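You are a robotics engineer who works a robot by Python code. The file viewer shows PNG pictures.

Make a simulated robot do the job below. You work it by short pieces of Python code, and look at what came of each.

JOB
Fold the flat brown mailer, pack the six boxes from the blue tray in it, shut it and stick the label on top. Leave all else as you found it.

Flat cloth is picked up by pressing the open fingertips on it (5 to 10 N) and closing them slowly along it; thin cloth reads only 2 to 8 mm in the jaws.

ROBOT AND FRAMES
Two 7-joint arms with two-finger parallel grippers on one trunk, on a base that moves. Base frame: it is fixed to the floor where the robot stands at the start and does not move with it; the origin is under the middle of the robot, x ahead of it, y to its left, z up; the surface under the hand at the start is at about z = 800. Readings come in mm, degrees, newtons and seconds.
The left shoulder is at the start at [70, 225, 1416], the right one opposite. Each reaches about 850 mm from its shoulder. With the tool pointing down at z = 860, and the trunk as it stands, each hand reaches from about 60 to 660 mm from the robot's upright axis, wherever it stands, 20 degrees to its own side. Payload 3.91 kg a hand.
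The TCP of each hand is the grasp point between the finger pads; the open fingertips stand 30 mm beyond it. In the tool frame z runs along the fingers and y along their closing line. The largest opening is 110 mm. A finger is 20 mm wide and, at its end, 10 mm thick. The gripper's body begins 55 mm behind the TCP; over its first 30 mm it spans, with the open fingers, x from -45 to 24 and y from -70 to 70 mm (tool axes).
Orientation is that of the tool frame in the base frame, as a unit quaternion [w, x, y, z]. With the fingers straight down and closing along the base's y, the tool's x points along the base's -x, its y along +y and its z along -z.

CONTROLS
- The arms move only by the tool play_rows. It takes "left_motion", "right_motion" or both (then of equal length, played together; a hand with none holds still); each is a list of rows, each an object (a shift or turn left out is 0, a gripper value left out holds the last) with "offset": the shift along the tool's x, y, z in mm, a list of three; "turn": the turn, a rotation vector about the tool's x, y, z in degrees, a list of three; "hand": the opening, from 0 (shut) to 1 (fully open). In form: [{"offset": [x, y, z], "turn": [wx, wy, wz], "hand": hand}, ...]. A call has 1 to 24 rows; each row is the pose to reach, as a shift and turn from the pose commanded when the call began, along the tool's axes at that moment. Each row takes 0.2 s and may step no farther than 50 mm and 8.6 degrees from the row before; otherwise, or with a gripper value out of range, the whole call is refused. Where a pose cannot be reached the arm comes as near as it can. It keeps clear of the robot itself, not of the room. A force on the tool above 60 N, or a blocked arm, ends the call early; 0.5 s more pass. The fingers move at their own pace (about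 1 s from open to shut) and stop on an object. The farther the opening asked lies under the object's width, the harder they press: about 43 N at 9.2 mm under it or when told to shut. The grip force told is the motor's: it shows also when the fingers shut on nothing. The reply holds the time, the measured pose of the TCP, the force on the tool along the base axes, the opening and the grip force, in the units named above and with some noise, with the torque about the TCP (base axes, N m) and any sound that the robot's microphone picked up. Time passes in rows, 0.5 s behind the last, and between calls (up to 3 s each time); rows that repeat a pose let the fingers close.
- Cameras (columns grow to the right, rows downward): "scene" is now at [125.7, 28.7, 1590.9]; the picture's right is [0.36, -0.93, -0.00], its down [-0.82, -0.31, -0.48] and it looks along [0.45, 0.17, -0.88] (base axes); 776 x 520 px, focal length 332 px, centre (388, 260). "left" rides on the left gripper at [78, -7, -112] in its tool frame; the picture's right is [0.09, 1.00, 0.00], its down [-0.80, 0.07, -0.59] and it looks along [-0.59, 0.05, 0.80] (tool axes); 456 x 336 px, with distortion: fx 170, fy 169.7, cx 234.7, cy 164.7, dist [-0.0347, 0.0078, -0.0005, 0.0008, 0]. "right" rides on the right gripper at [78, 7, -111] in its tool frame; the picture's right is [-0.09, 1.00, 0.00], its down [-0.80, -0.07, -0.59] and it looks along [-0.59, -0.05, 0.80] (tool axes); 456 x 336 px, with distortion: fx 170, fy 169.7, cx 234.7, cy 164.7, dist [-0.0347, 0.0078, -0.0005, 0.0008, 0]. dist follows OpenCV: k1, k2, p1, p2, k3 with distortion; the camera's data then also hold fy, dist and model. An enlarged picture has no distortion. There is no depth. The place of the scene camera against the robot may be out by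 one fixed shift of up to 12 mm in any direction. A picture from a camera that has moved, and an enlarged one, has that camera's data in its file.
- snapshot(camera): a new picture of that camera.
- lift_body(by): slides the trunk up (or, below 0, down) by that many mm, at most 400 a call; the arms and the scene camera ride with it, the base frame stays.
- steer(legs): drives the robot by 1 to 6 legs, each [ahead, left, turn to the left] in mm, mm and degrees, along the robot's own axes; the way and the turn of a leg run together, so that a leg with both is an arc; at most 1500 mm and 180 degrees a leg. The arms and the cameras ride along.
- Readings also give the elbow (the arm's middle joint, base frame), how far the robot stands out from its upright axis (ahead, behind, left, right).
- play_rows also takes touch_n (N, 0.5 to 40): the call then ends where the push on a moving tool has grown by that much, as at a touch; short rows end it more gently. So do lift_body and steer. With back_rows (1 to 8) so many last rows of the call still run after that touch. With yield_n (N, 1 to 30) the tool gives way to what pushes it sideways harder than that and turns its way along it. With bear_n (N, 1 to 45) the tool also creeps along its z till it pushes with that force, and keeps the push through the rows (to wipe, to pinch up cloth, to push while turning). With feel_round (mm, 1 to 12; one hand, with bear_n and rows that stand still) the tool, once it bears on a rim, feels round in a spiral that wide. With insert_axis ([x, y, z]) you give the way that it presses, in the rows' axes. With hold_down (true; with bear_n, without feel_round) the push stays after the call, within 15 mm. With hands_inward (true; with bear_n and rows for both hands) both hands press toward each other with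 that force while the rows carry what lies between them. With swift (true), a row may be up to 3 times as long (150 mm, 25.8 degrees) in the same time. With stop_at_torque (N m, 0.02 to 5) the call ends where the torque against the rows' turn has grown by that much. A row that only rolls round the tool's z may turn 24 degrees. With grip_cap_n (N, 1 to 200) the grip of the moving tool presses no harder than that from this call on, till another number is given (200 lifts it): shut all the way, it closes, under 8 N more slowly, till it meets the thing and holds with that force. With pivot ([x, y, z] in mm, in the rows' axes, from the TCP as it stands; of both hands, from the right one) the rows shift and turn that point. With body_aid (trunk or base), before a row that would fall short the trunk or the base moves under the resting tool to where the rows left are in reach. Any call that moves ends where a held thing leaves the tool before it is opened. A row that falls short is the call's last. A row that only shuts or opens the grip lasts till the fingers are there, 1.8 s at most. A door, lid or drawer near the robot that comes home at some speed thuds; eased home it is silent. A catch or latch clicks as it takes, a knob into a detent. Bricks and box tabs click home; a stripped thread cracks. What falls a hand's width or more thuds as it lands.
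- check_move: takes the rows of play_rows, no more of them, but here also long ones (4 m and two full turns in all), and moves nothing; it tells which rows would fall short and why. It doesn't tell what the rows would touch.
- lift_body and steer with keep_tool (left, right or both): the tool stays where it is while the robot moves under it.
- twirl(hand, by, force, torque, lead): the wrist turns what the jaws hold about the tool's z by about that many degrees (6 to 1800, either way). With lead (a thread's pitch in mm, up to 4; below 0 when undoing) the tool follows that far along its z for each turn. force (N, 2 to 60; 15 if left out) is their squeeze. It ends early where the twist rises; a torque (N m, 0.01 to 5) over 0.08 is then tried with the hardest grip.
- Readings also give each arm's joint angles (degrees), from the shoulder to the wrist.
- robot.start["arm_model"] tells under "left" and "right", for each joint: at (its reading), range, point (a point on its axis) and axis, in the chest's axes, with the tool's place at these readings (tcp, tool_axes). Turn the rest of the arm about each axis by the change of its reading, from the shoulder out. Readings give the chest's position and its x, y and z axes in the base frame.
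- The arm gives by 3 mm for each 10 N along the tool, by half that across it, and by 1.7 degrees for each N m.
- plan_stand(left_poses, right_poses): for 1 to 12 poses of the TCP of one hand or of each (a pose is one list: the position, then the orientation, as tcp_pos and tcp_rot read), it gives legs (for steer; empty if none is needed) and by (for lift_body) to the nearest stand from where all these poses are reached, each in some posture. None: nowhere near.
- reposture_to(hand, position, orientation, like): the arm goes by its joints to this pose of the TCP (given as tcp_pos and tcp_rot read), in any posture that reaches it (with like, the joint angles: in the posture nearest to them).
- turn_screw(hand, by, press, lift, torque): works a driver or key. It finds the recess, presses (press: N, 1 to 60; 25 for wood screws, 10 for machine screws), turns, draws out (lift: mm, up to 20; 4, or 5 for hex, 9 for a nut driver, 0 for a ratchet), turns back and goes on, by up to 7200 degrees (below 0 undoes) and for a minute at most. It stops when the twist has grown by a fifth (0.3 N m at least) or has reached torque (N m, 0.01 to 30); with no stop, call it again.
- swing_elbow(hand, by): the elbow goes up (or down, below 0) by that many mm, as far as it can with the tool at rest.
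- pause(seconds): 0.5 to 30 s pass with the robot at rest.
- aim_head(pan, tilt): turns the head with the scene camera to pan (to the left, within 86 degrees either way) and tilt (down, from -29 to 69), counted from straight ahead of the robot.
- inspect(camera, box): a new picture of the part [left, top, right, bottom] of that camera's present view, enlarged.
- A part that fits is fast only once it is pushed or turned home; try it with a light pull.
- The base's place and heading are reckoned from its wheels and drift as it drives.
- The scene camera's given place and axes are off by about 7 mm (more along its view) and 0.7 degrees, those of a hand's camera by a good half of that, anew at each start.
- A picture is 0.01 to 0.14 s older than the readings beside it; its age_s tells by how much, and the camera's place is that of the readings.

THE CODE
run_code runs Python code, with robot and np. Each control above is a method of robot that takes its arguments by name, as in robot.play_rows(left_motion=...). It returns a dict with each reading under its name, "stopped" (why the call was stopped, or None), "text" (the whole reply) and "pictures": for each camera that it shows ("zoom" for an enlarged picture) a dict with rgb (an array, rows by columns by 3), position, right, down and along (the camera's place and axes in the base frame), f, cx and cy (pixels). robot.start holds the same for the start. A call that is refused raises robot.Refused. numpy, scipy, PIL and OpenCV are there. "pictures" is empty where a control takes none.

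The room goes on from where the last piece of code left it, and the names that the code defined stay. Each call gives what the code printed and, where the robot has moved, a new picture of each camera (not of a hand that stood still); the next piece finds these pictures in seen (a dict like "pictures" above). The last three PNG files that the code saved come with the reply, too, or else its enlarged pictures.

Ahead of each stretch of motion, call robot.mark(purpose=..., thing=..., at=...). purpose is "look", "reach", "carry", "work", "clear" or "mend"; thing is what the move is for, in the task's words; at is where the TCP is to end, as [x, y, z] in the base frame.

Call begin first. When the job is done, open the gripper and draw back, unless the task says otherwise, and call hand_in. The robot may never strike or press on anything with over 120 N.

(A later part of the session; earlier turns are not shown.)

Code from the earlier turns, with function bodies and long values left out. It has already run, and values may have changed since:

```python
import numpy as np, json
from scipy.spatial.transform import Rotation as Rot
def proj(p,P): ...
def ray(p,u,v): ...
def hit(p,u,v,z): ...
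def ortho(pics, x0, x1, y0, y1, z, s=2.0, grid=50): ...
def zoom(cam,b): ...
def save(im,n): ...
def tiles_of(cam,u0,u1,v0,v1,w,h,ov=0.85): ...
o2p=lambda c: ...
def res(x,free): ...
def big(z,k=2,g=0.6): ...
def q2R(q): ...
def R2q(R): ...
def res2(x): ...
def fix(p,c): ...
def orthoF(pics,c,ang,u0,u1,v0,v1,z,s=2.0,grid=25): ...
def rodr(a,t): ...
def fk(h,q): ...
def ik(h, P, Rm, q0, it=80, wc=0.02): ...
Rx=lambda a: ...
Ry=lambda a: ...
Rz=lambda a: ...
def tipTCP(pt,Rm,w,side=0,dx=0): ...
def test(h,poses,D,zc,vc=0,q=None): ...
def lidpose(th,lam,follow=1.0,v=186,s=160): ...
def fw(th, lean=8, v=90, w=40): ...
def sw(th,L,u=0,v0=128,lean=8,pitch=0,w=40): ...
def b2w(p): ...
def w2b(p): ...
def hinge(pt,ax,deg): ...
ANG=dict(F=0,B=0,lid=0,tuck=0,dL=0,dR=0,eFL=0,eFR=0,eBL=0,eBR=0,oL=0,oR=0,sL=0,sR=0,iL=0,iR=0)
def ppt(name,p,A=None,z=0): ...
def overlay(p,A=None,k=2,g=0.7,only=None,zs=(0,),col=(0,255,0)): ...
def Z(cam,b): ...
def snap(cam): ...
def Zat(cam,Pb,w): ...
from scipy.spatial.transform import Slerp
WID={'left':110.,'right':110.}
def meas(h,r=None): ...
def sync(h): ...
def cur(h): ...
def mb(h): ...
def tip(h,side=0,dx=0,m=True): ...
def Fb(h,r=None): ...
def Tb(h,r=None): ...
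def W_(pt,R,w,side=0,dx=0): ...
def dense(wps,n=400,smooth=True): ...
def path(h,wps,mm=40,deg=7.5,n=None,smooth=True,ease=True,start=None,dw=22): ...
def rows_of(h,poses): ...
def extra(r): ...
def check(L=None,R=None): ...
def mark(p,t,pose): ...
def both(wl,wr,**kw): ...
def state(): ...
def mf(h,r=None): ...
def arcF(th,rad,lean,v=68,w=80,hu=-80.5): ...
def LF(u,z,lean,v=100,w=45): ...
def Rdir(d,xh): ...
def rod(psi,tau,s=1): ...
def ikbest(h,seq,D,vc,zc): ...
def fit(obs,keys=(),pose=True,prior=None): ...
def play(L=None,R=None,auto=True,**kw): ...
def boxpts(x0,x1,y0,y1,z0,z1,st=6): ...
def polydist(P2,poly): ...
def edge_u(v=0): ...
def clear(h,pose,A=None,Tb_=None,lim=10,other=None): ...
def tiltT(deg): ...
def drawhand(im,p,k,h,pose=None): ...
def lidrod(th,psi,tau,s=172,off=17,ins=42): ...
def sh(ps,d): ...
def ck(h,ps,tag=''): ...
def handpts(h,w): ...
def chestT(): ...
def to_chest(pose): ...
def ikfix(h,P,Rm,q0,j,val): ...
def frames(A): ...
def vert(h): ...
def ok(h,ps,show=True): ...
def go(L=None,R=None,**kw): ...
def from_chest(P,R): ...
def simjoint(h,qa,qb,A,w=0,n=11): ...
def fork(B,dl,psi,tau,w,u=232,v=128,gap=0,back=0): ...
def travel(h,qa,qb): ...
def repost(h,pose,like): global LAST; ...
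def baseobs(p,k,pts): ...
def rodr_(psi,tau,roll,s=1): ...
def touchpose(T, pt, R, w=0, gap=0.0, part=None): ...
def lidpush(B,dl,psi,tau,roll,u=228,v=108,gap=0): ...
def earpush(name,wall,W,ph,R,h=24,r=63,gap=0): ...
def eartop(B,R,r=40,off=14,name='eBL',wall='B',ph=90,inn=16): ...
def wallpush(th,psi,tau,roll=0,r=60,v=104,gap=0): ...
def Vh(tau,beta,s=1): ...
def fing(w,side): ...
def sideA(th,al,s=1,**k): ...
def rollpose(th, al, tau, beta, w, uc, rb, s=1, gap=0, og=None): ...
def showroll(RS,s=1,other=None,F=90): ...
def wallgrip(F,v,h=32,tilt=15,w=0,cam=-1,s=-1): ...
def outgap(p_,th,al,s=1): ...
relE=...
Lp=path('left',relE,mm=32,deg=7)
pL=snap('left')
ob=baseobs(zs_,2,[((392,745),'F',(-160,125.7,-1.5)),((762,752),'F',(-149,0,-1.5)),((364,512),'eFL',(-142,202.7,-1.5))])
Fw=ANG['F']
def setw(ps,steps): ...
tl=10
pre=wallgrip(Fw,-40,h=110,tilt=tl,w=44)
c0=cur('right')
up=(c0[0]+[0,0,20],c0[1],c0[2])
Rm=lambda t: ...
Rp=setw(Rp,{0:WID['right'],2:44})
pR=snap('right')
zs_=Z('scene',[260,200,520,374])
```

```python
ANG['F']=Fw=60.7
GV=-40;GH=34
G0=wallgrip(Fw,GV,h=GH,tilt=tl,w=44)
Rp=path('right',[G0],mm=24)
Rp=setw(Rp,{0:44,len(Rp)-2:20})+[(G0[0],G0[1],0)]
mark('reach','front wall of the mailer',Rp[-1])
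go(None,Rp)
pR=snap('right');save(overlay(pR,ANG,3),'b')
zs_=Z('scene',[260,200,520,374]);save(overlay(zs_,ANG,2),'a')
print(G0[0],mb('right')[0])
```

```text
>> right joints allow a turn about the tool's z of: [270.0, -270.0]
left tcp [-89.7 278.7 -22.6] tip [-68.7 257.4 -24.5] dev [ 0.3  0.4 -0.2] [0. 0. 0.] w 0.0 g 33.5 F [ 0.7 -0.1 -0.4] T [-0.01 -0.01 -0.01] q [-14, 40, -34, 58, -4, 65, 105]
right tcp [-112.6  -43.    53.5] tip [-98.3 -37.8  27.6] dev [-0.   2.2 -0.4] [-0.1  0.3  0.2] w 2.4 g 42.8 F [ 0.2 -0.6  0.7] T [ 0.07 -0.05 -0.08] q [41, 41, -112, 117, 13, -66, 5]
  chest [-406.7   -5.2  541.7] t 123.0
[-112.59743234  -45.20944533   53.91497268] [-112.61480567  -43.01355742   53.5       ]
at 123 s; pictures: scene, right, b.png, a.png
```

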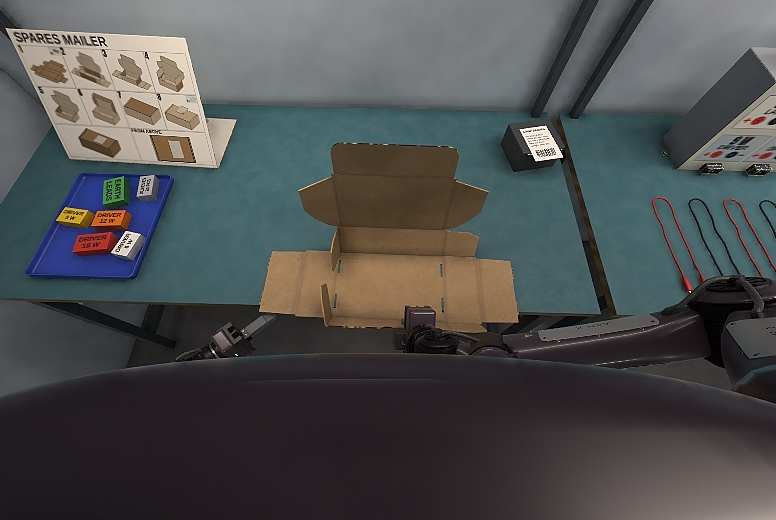

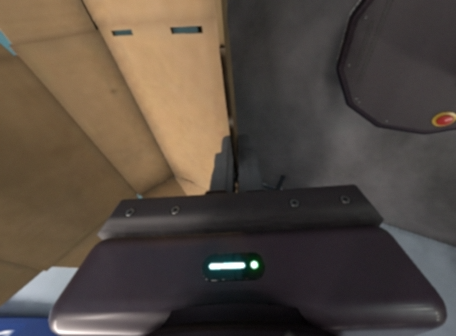

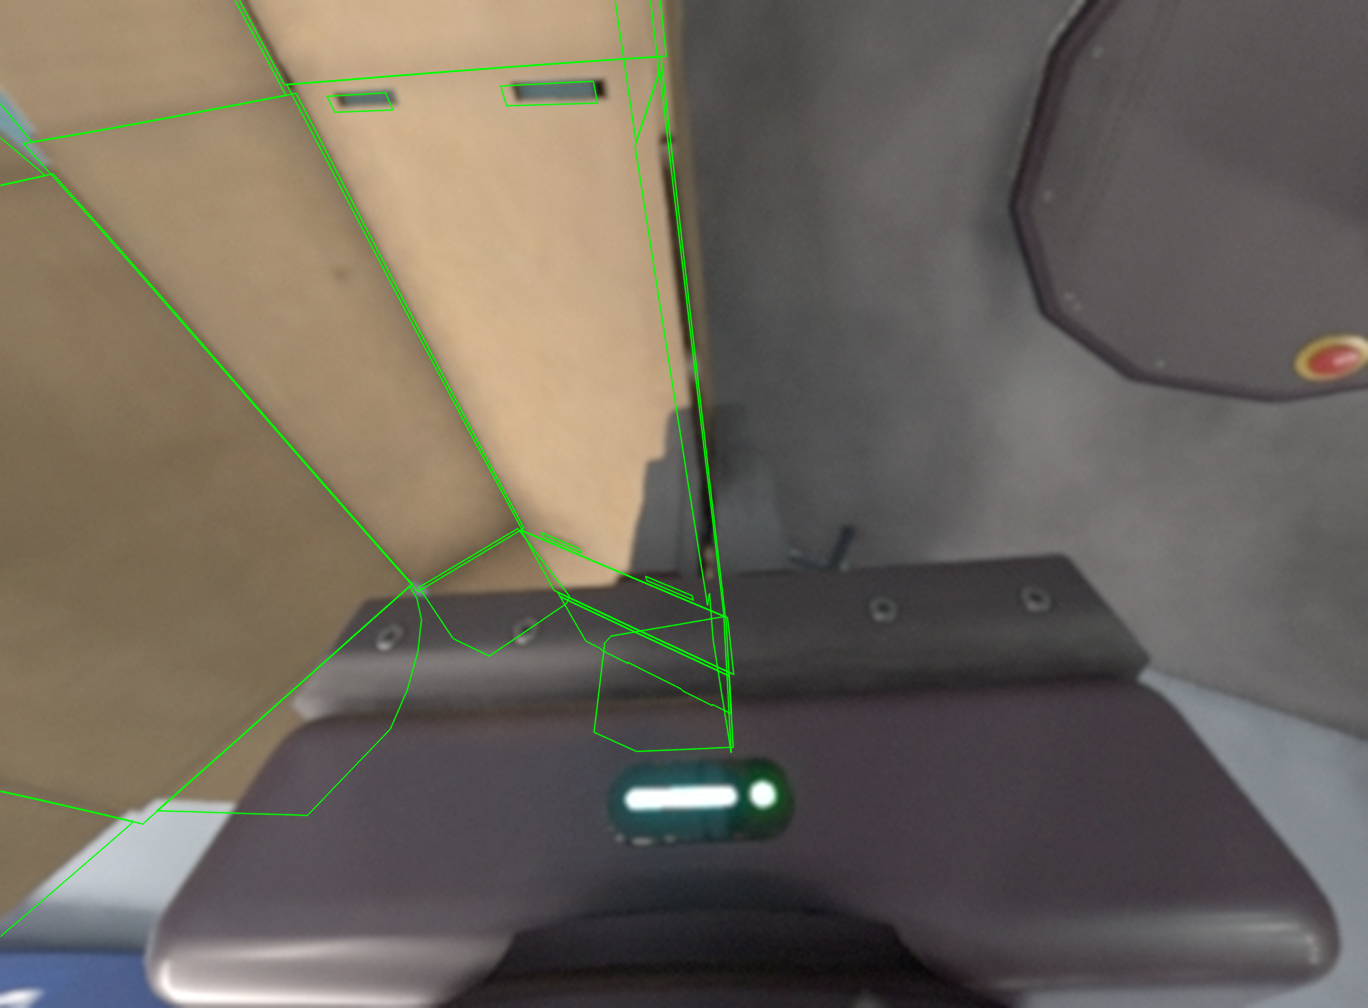

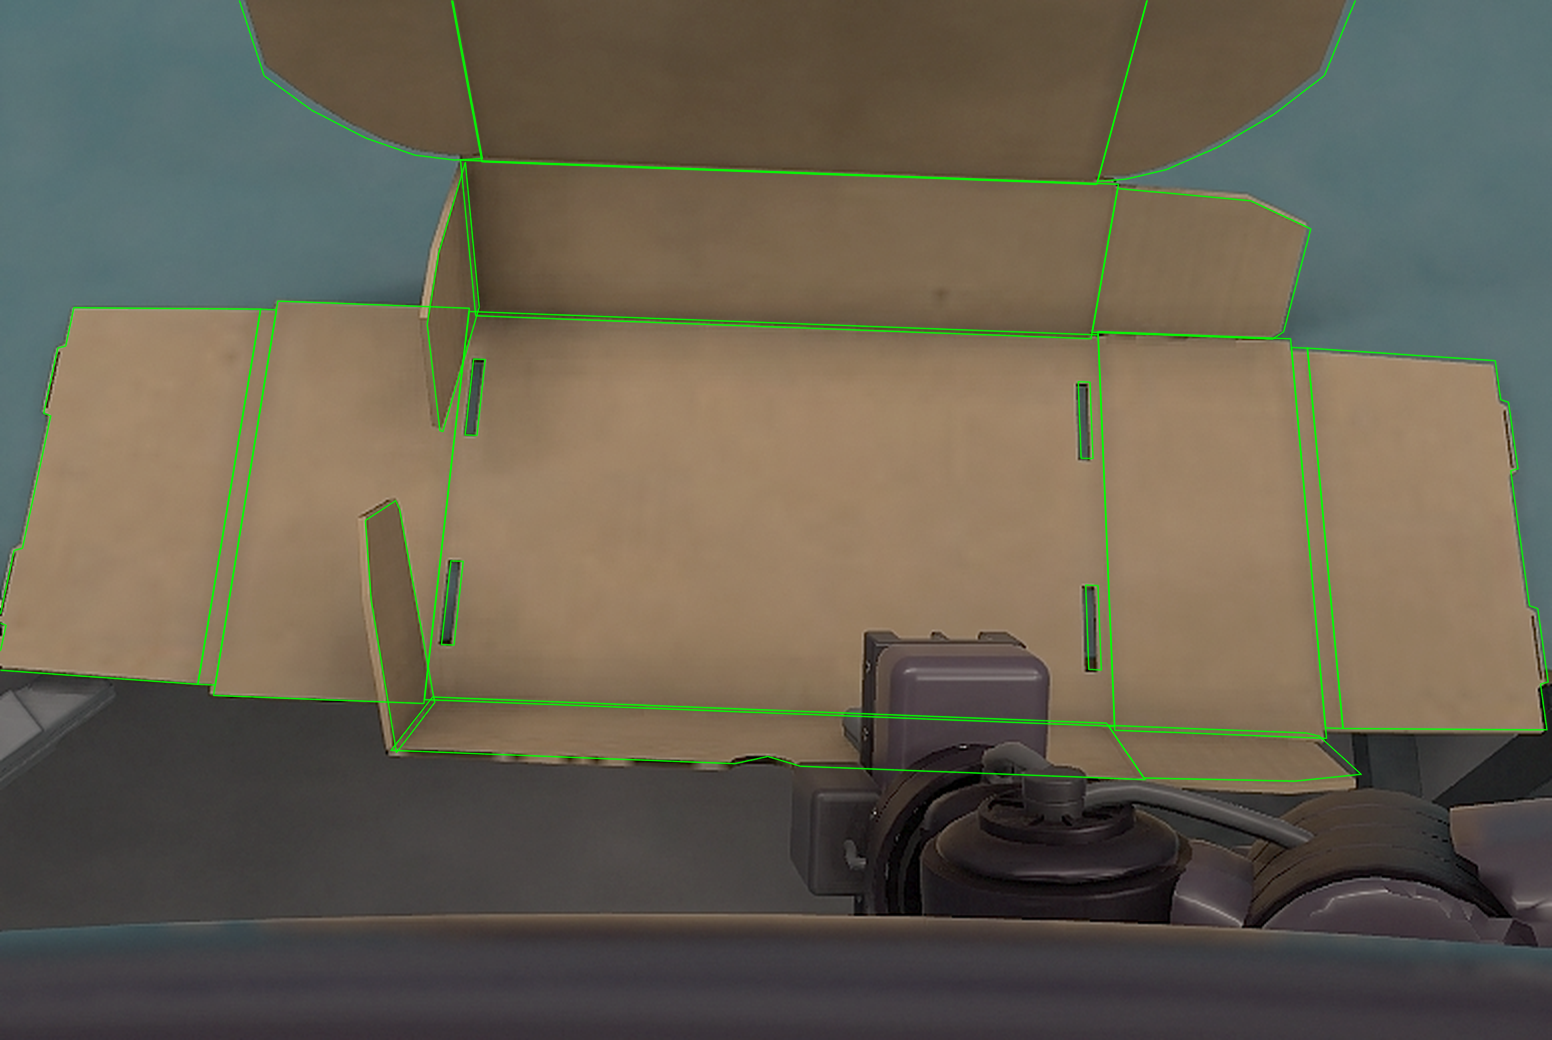

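```python
def quant(ps,w0,step=4.):
    out=[];w=w0
    for i,(P,R,x) in enumerate(ps):
        if abs(x-w)>=step and (abs(ps[-1][2]-x)>=step or abs(ps[-1][2]-x)<1e-6):w=x
        elif i==len(ps)-1:w=x
        out.append((P,R,w))
    return out
def rotF(pose,d):
    T=hinge((-81.5,0),(0,1,0),d);return (T[:3,:3]@pose[0]+T[:3,3],T[:3,:3]@pose[1],pose[2])
RS1=[(0,0,5,45,0,-69,42),(15,0,5,45,0,-69,44),(35,0,6,42,0,-64,47),(55,0,8,36,30,-50,50),(75,0,9,30,60,-33,52),(89,0,8,26,76,-20,52)]
ws=[rollpose(*a) for a in RS1]
Lp=quant(path('left',ws,mm=17,deg=5,dw=14),0)
n=len(Lp);g0=cur('right');g0=(g0[0],g0[1],0)
zt=[(p_[0]+p_[1]@np.array([0,-p_[2]/2,30]))[2] for p_ in Lp]
i0=int(np.argmax(np.array(zt)>85));m=n-i0
Rp=[g0]*i0+[sh([rotF(g0,(90-Fw)*(3*t*t-2*t**3))],(0,0,0.7*t))[0] for t in np.linspace(0,1,m+1)[1:]]
print(n,i0,[round(p_[2]) for p_ in Lp],(90-Fw)*1.5/m)
mark('work','left side wall of the mailer',Lp[-1])
go(Lp,Rp,auto=False)
ANG.update(F=90,oL=89,eFL=89,eBL=89)
pL=snap('left');save(overlay(pL,ANG,3),'b')
pR=snap('right');save(overlay(pR,ANG,3),'c')
zs_=Z('scene',[260,200,520,374]);save(overlay(zs_,ANG,2),'a')
```

```text
14 7 [0, 0, 0, 0, 0, 0, 11, 23, 35, 46, 57, 66, 66, 76] 6.278571428571428
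  >> left joints allow a turn about the tool's z of: [330.0, -100.0] | right joints allow a turn about the tool's z of: [120.0, -260.0]
left tcp [-25.9 168.3  97.5] tip [-12.7 141.6  93.7] dev [-1.8 -1.9  0.3] [ 0.  -0.   0.1] w 76.7 g 0.1 F [ 0.9 -0.   0. ] T [-0.01  0.01  0.  ] q [-7, 54, -37, 90, -17, 43, 108]
right tcp [-82.1 -43.3  62.5] tip [-82.1 -38.   33. ] dev [-0.3 -0.2  0.1] [ 0.  -0.3 -0. ] w 2.4 g 43.2 F [ 0.7 -0.2  0.1] T [ 0.16 -0.09 -0.04] q [22, 27, -53, 102, -82, -51, 48]
  chest [-404.8   -6.3  541.7] t 126.9
at 127 s; pictures: scene, right, left, b.png, c.png, a.png
```

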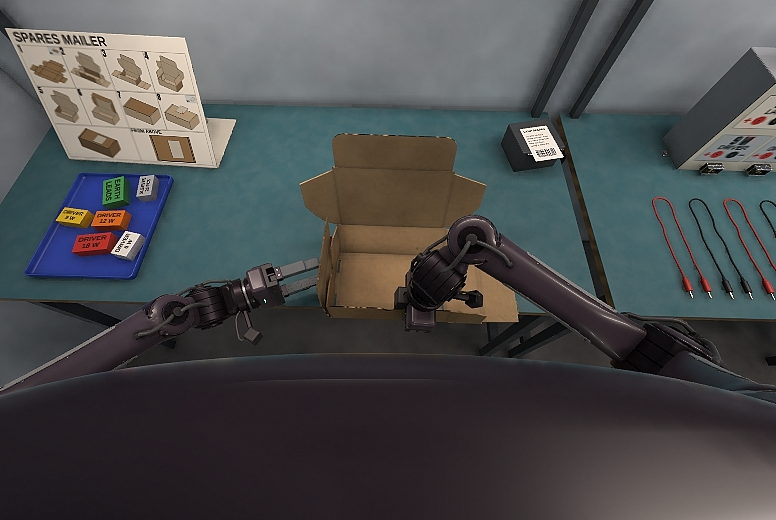

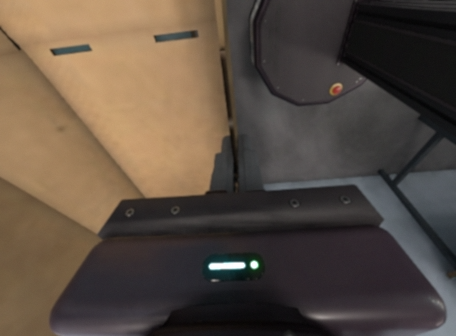

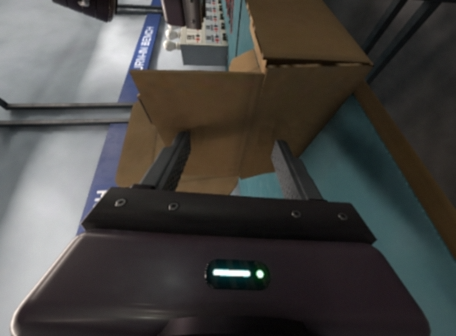

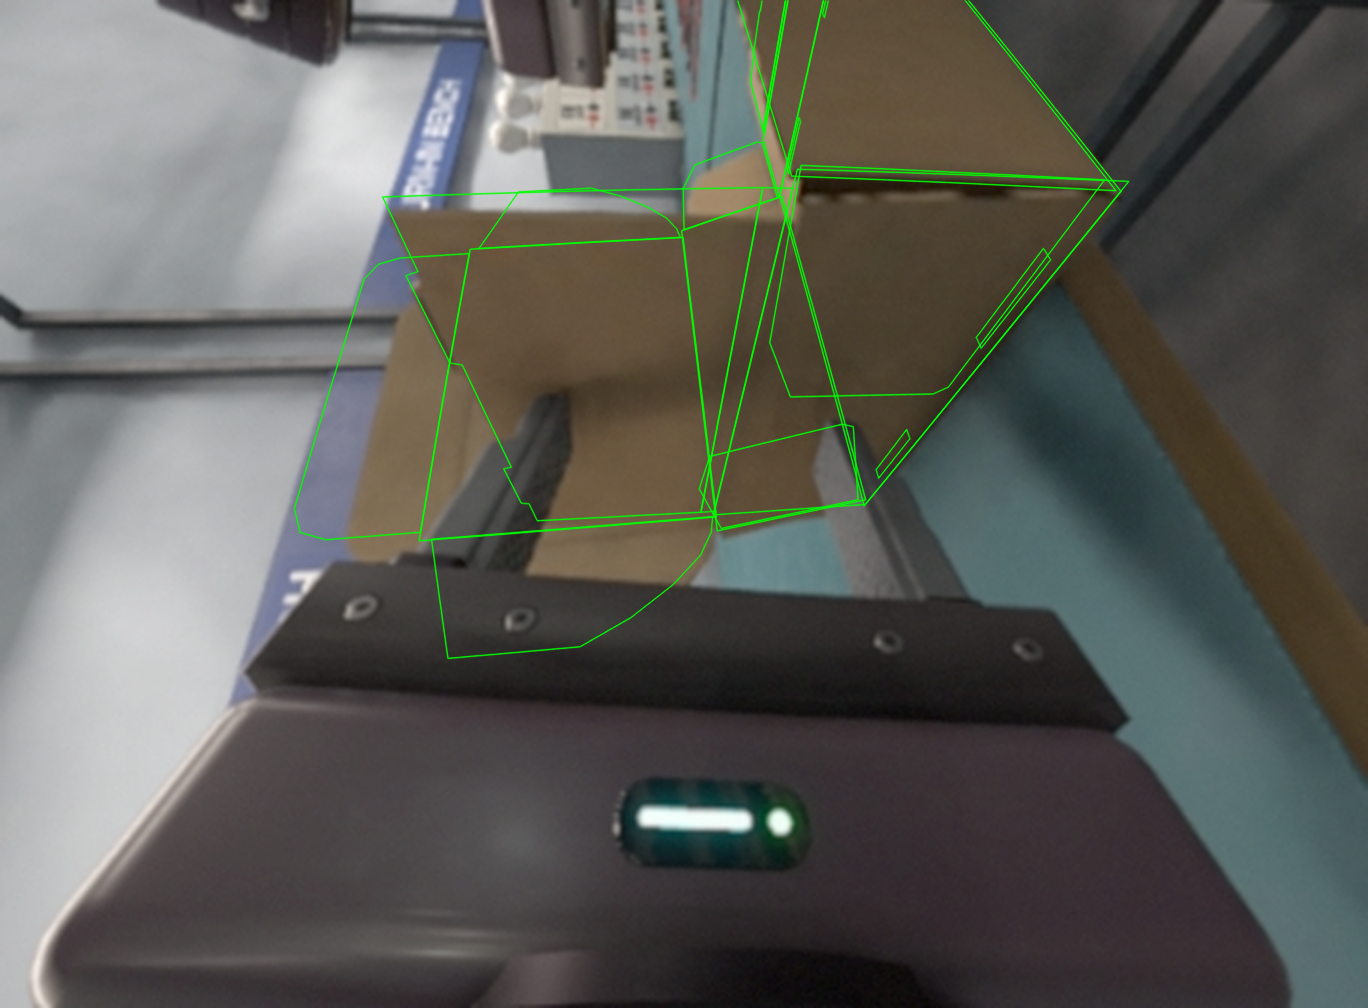

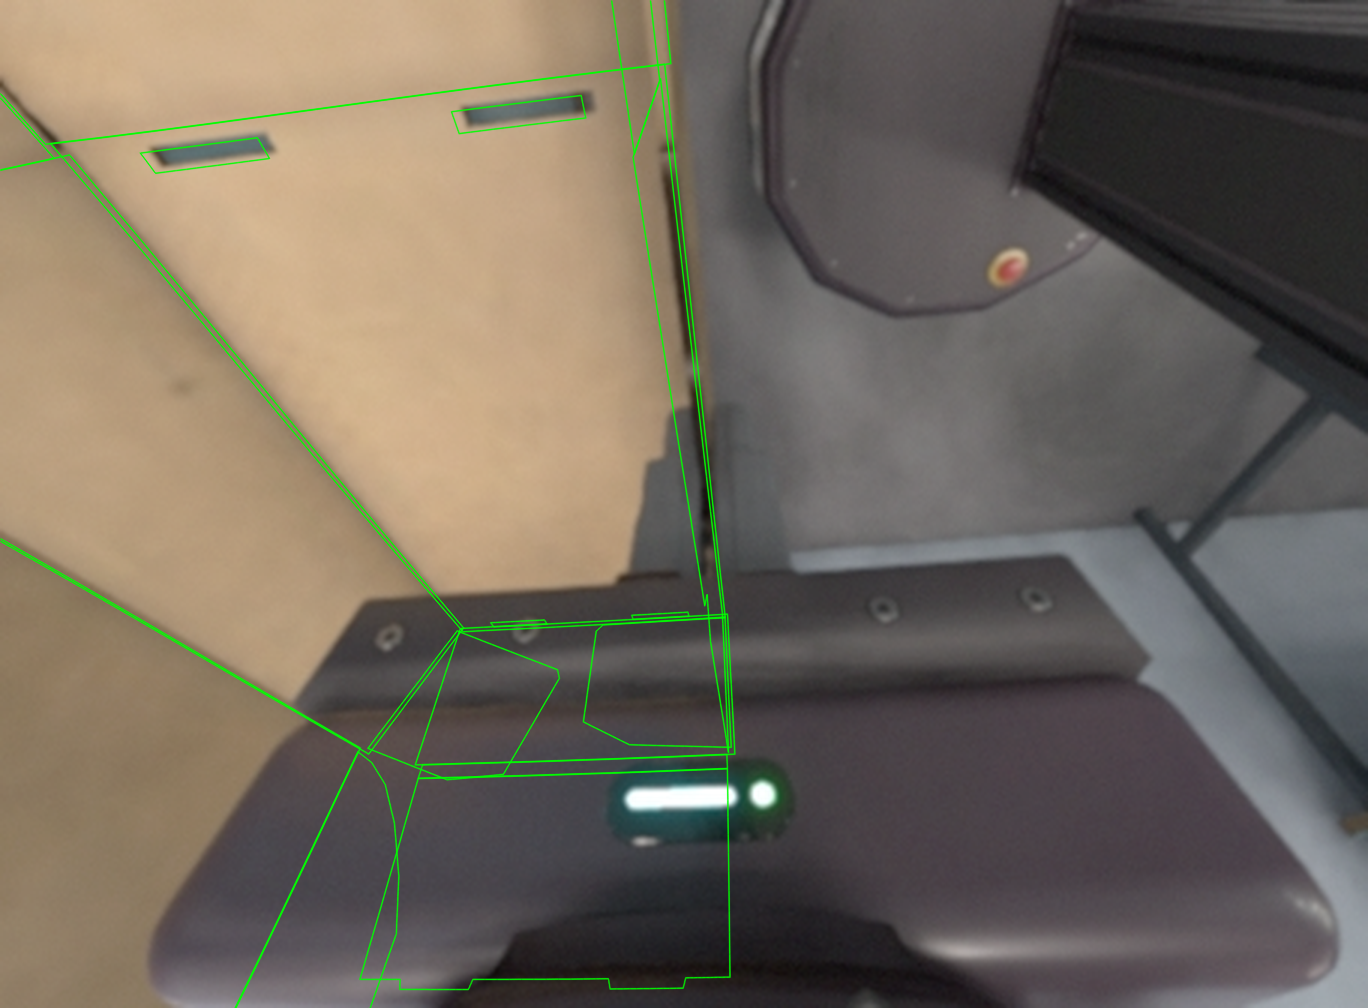

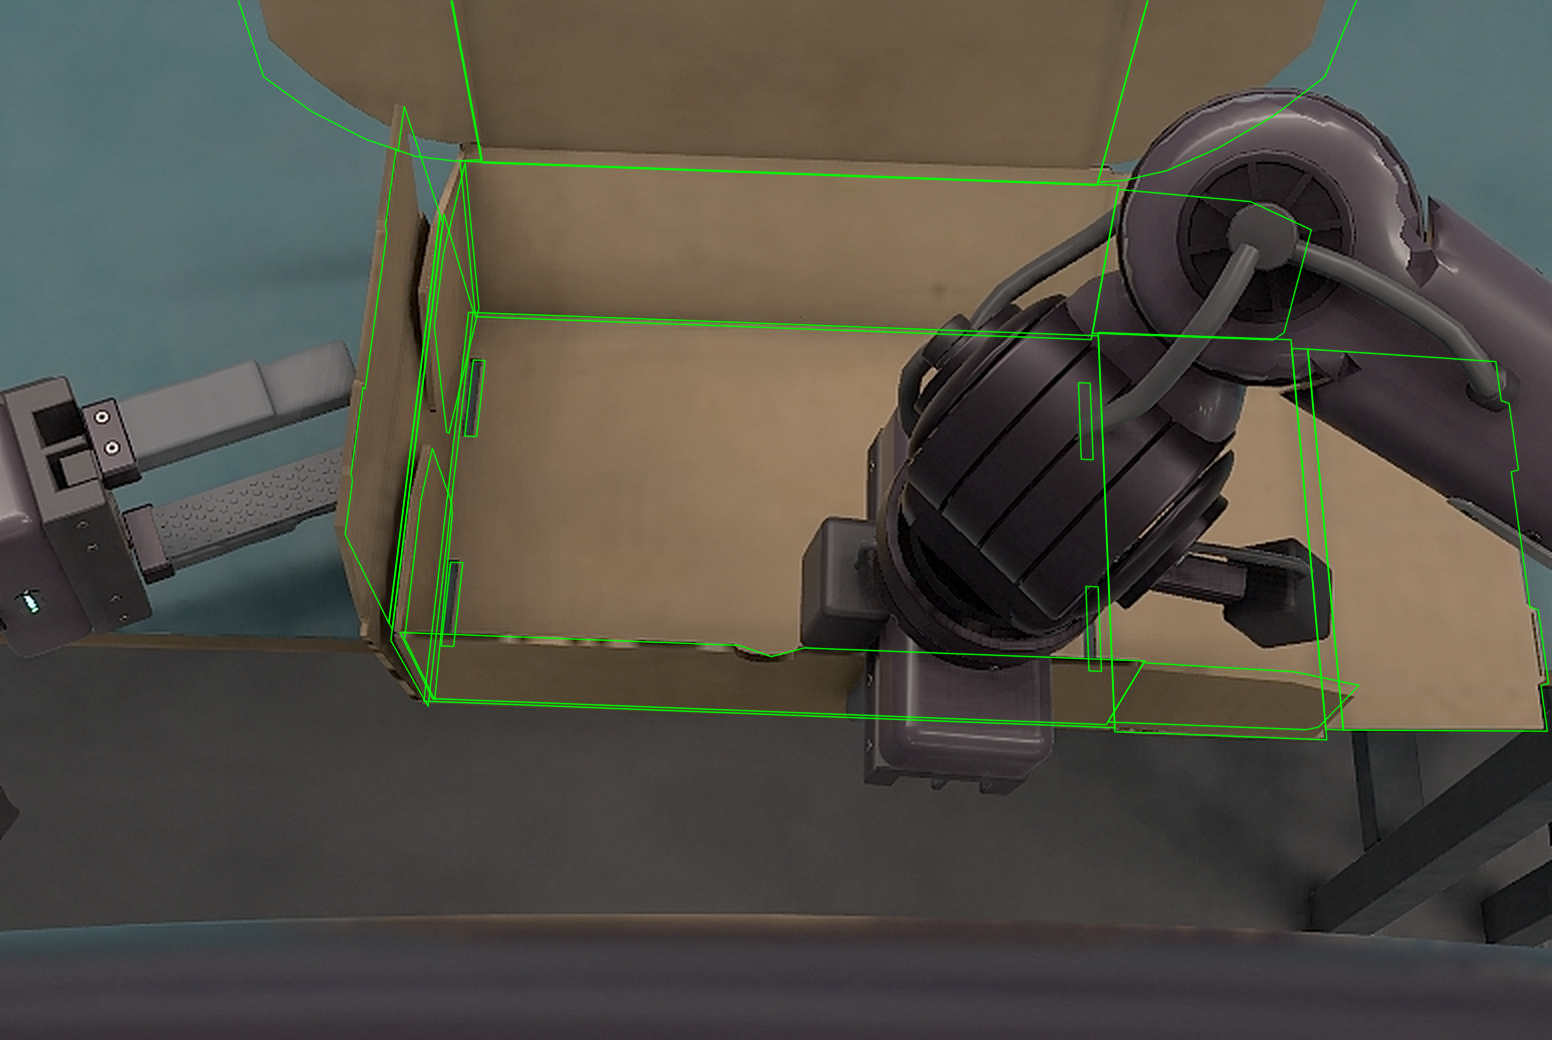

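```python
ANG['B']=62
RS2=[(91,20,14,25,76,-14,54),(91,45,31.5,23,76,-8,56),(91,70,47.5,21,76,-4,58),(91,90,60,20,76,0,58)]
ws=[rollpose(*a) for a in RS2]
Lp=path('left',ws,mm=12,deg=5)
print(len(Lp))
mark('work','left inner wall of the mailer',Lp[-1])
go(Lp,None,auto=False,touch_n=14)
ANG.update(oL=91,sL=45,iL=45)
pL=snap('left');save(overlay(pL,ANG,3),'b')
pR=snap('right');save(big(pR,3,.7),'c')
zs_=Z('scene',[260,200,520,374]);save(overlay(zs_,ANG,2),'a')
```

```text
13
  >> left joints allow a turn about the tool's z of: [290.0, -100.0] | stopped in row 13 (left hand): the force on the tool changed by as much as was asked; the commanded pose now lies on the row's line, as far along as the tool got
STOPPED stopped in row 13 (left hand): the force on the tool changed by as much as was asked; the commanded pose now lies on the row's line, as far along as the tool got
left tcp [ -3.8 118.7 101.3] tip [  6.8 101.5  79.1] dev [0. 0. 0.] [0. 0. 0.] w 76.8 g 0.5 F [-0.2  1.8  3. ] T [-0.16  0.02 -0.05] q [9, 55, -44, 111, -35, -16, 106]
right tcp [-80.2 -45.9  61.9] tip [-80.  -40.7  32.4] dev [ 1.5 -2.9 -0.5] [ 0.  -0.7 -0.5] w 2.4 g 43.2 F [ 0.9 -0.2 -1.2] T [ 0.09 -0.1  -0.04] q [21, 27, -53, 102, -82, -51, 48]
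  chest [-404.8   -6.7  541.7] t 130.4
at 130 s; pictures: scene, left, b.png, c.png, a.png
```

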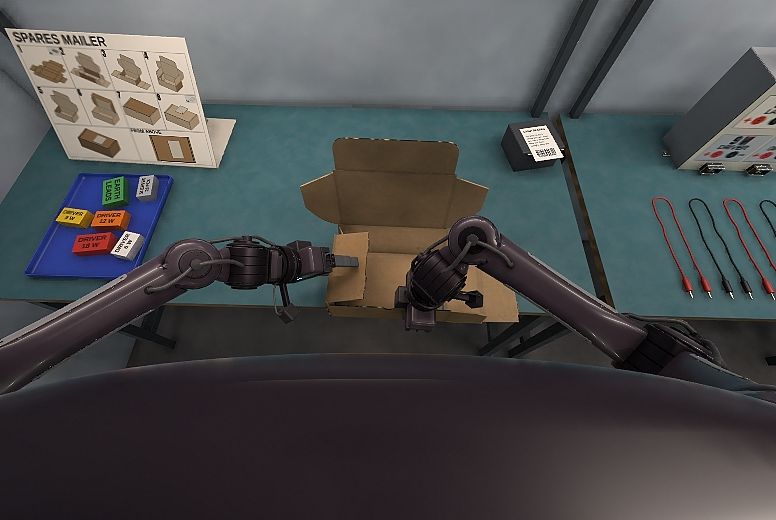

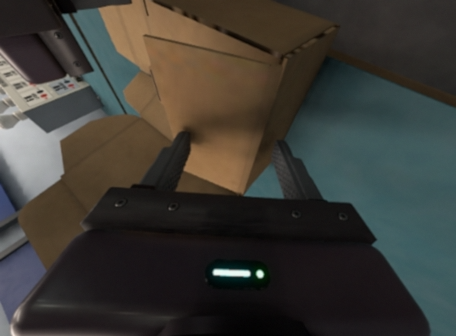

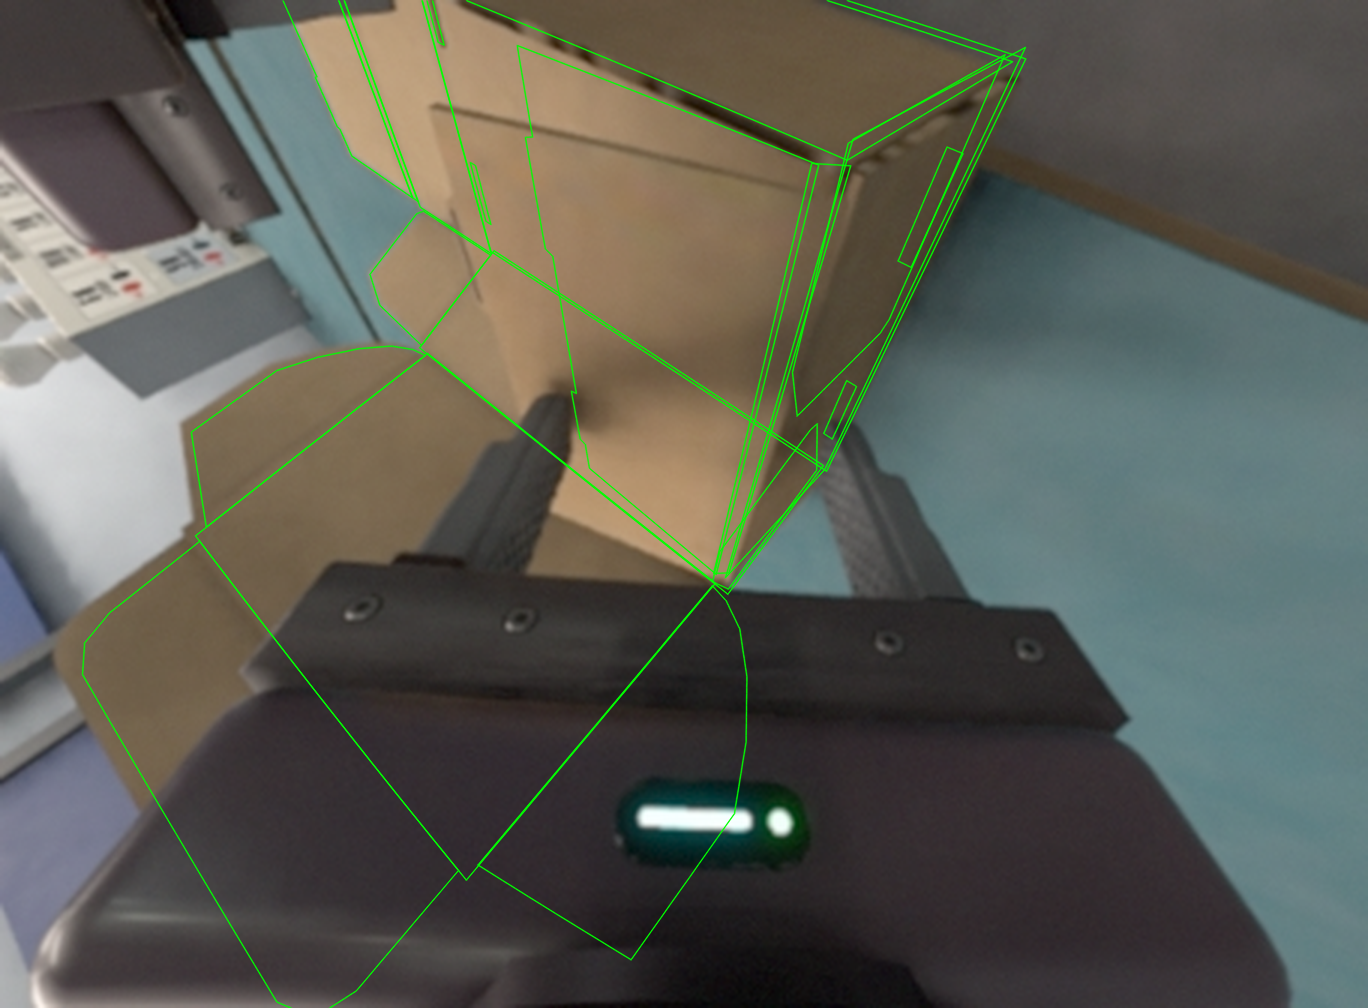

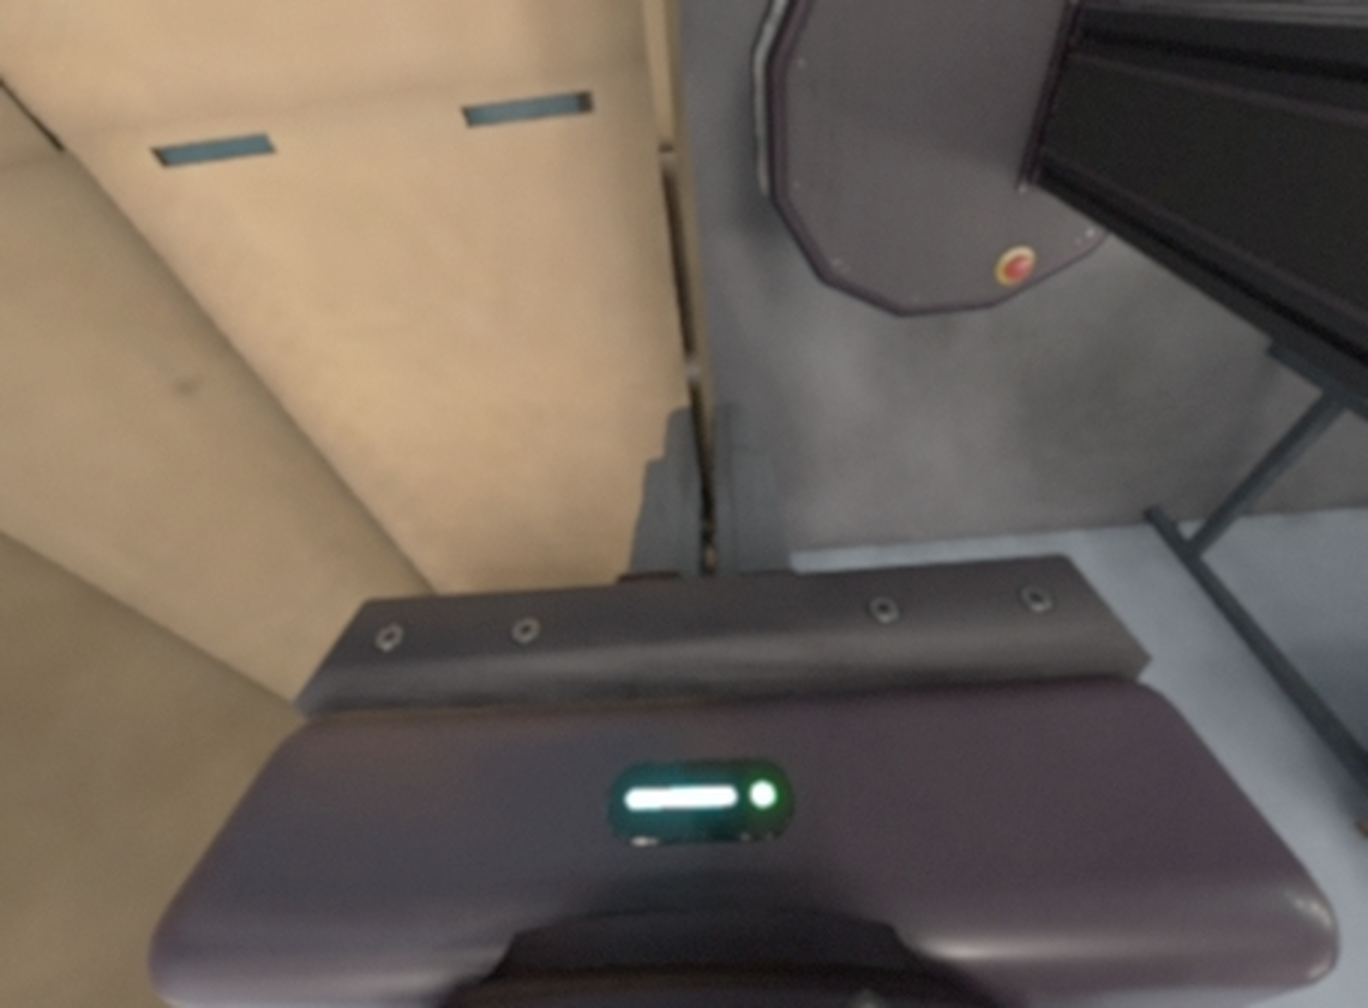

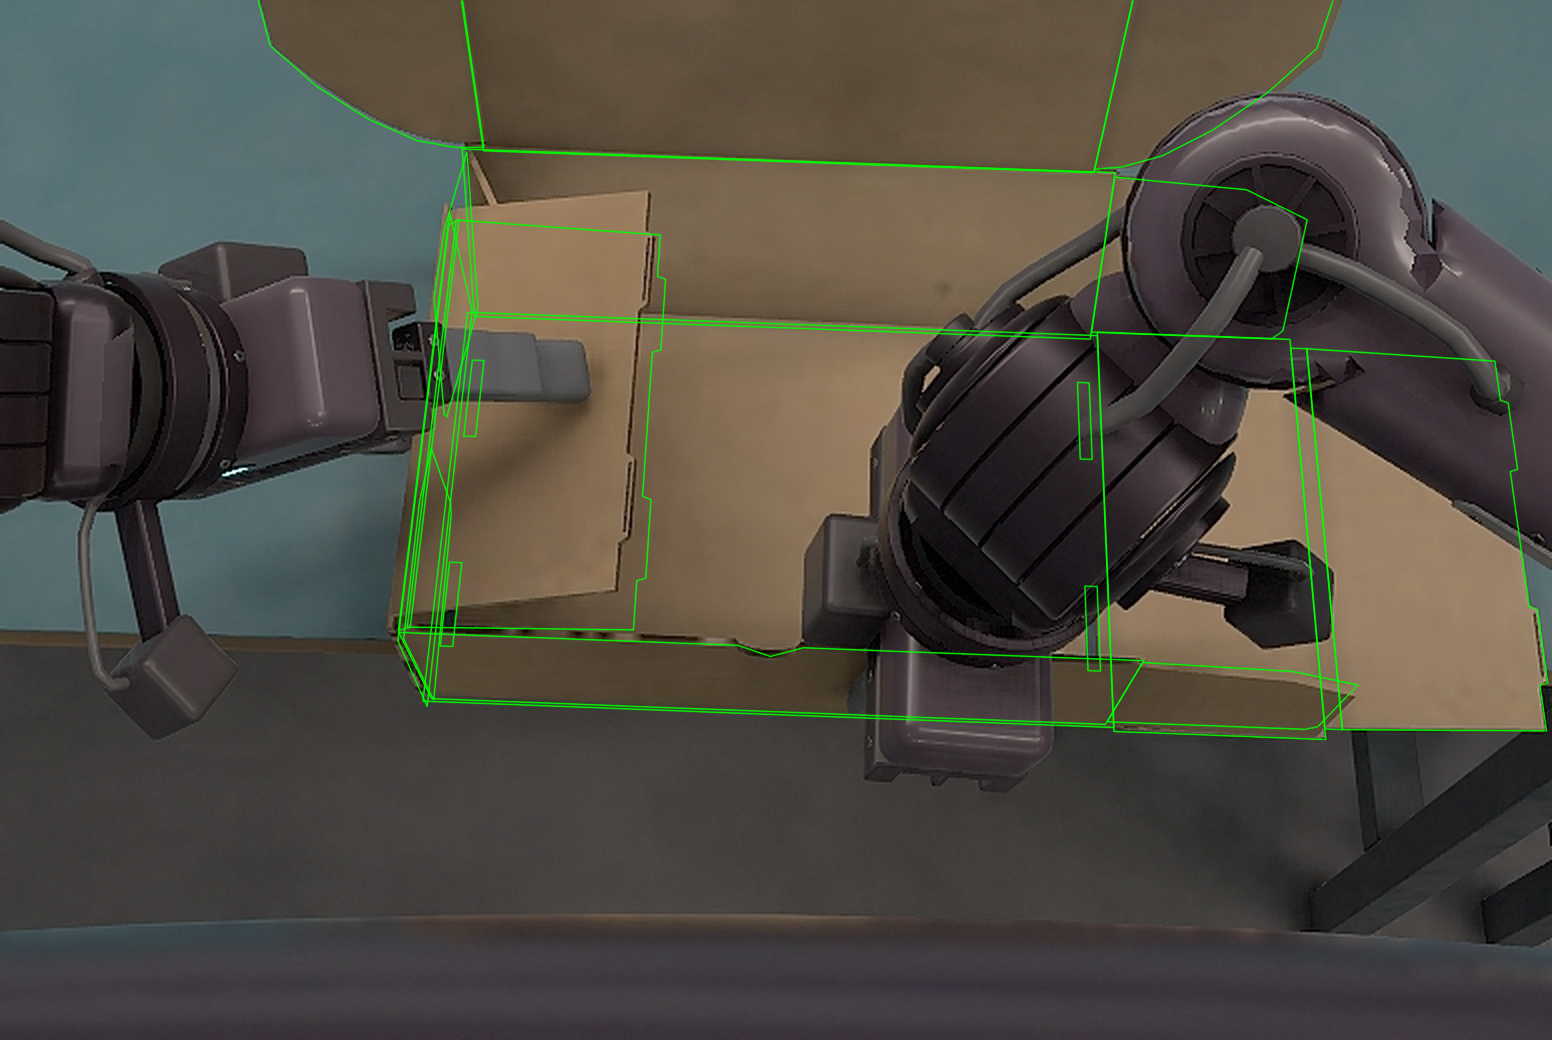

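```python
ANG.update(oL=90,sL=36,iL=36,eBL=118,B=64)
ob=baseobs(zs_,2,[((648,191),'iL',(76.5,289.5,-3)),((616,590),'iL',(-76.5,289.5,-3)),((446,205),'oL',(83,207,-3)),((470,152),'B',(160,125.7,-1.5)),((492,203),'eBL',(156,160,-1.5))])+baseobs(pL,3,[((432,106),'iL',(-76.5,289.5,-3)),((1012,72),'oL',(-83,128.5,-3)),((858,178),'oL',(-83,207,-3))])
A0=dict(ANG);fit(ob,('oL','sL','iL','B','eBL'),pose=False)
zl=Zat('left',[-80,124,76],90);save(overlay(zl,ANG,2,zs=(0,-3),only=('oL','sL','iL','F','eFL')),'b');save(big(zl,2,.7),'c')
zs2=Zat('scene',[60,110,70],70);save(overlay(zs2,ANG,2),'a')
```

```text
shift [0. 0. 0.] {'oL': np.float64(91.4), 'sL': np.float64(20.2), 'iL': np.float64(51.3), 'B': np.float64(63.4), 'eBL': np.float64(117.0)} res [-2.1, 1.7, -1.2, 3.8, -0.9, 3.4, -3.1, -0.9, 0.0, 0.0, -3.4, -3.6, 5.7, -4.5, 1.3, -5.0]
at 130 s; pictures: b.png, c.png, a.png
```

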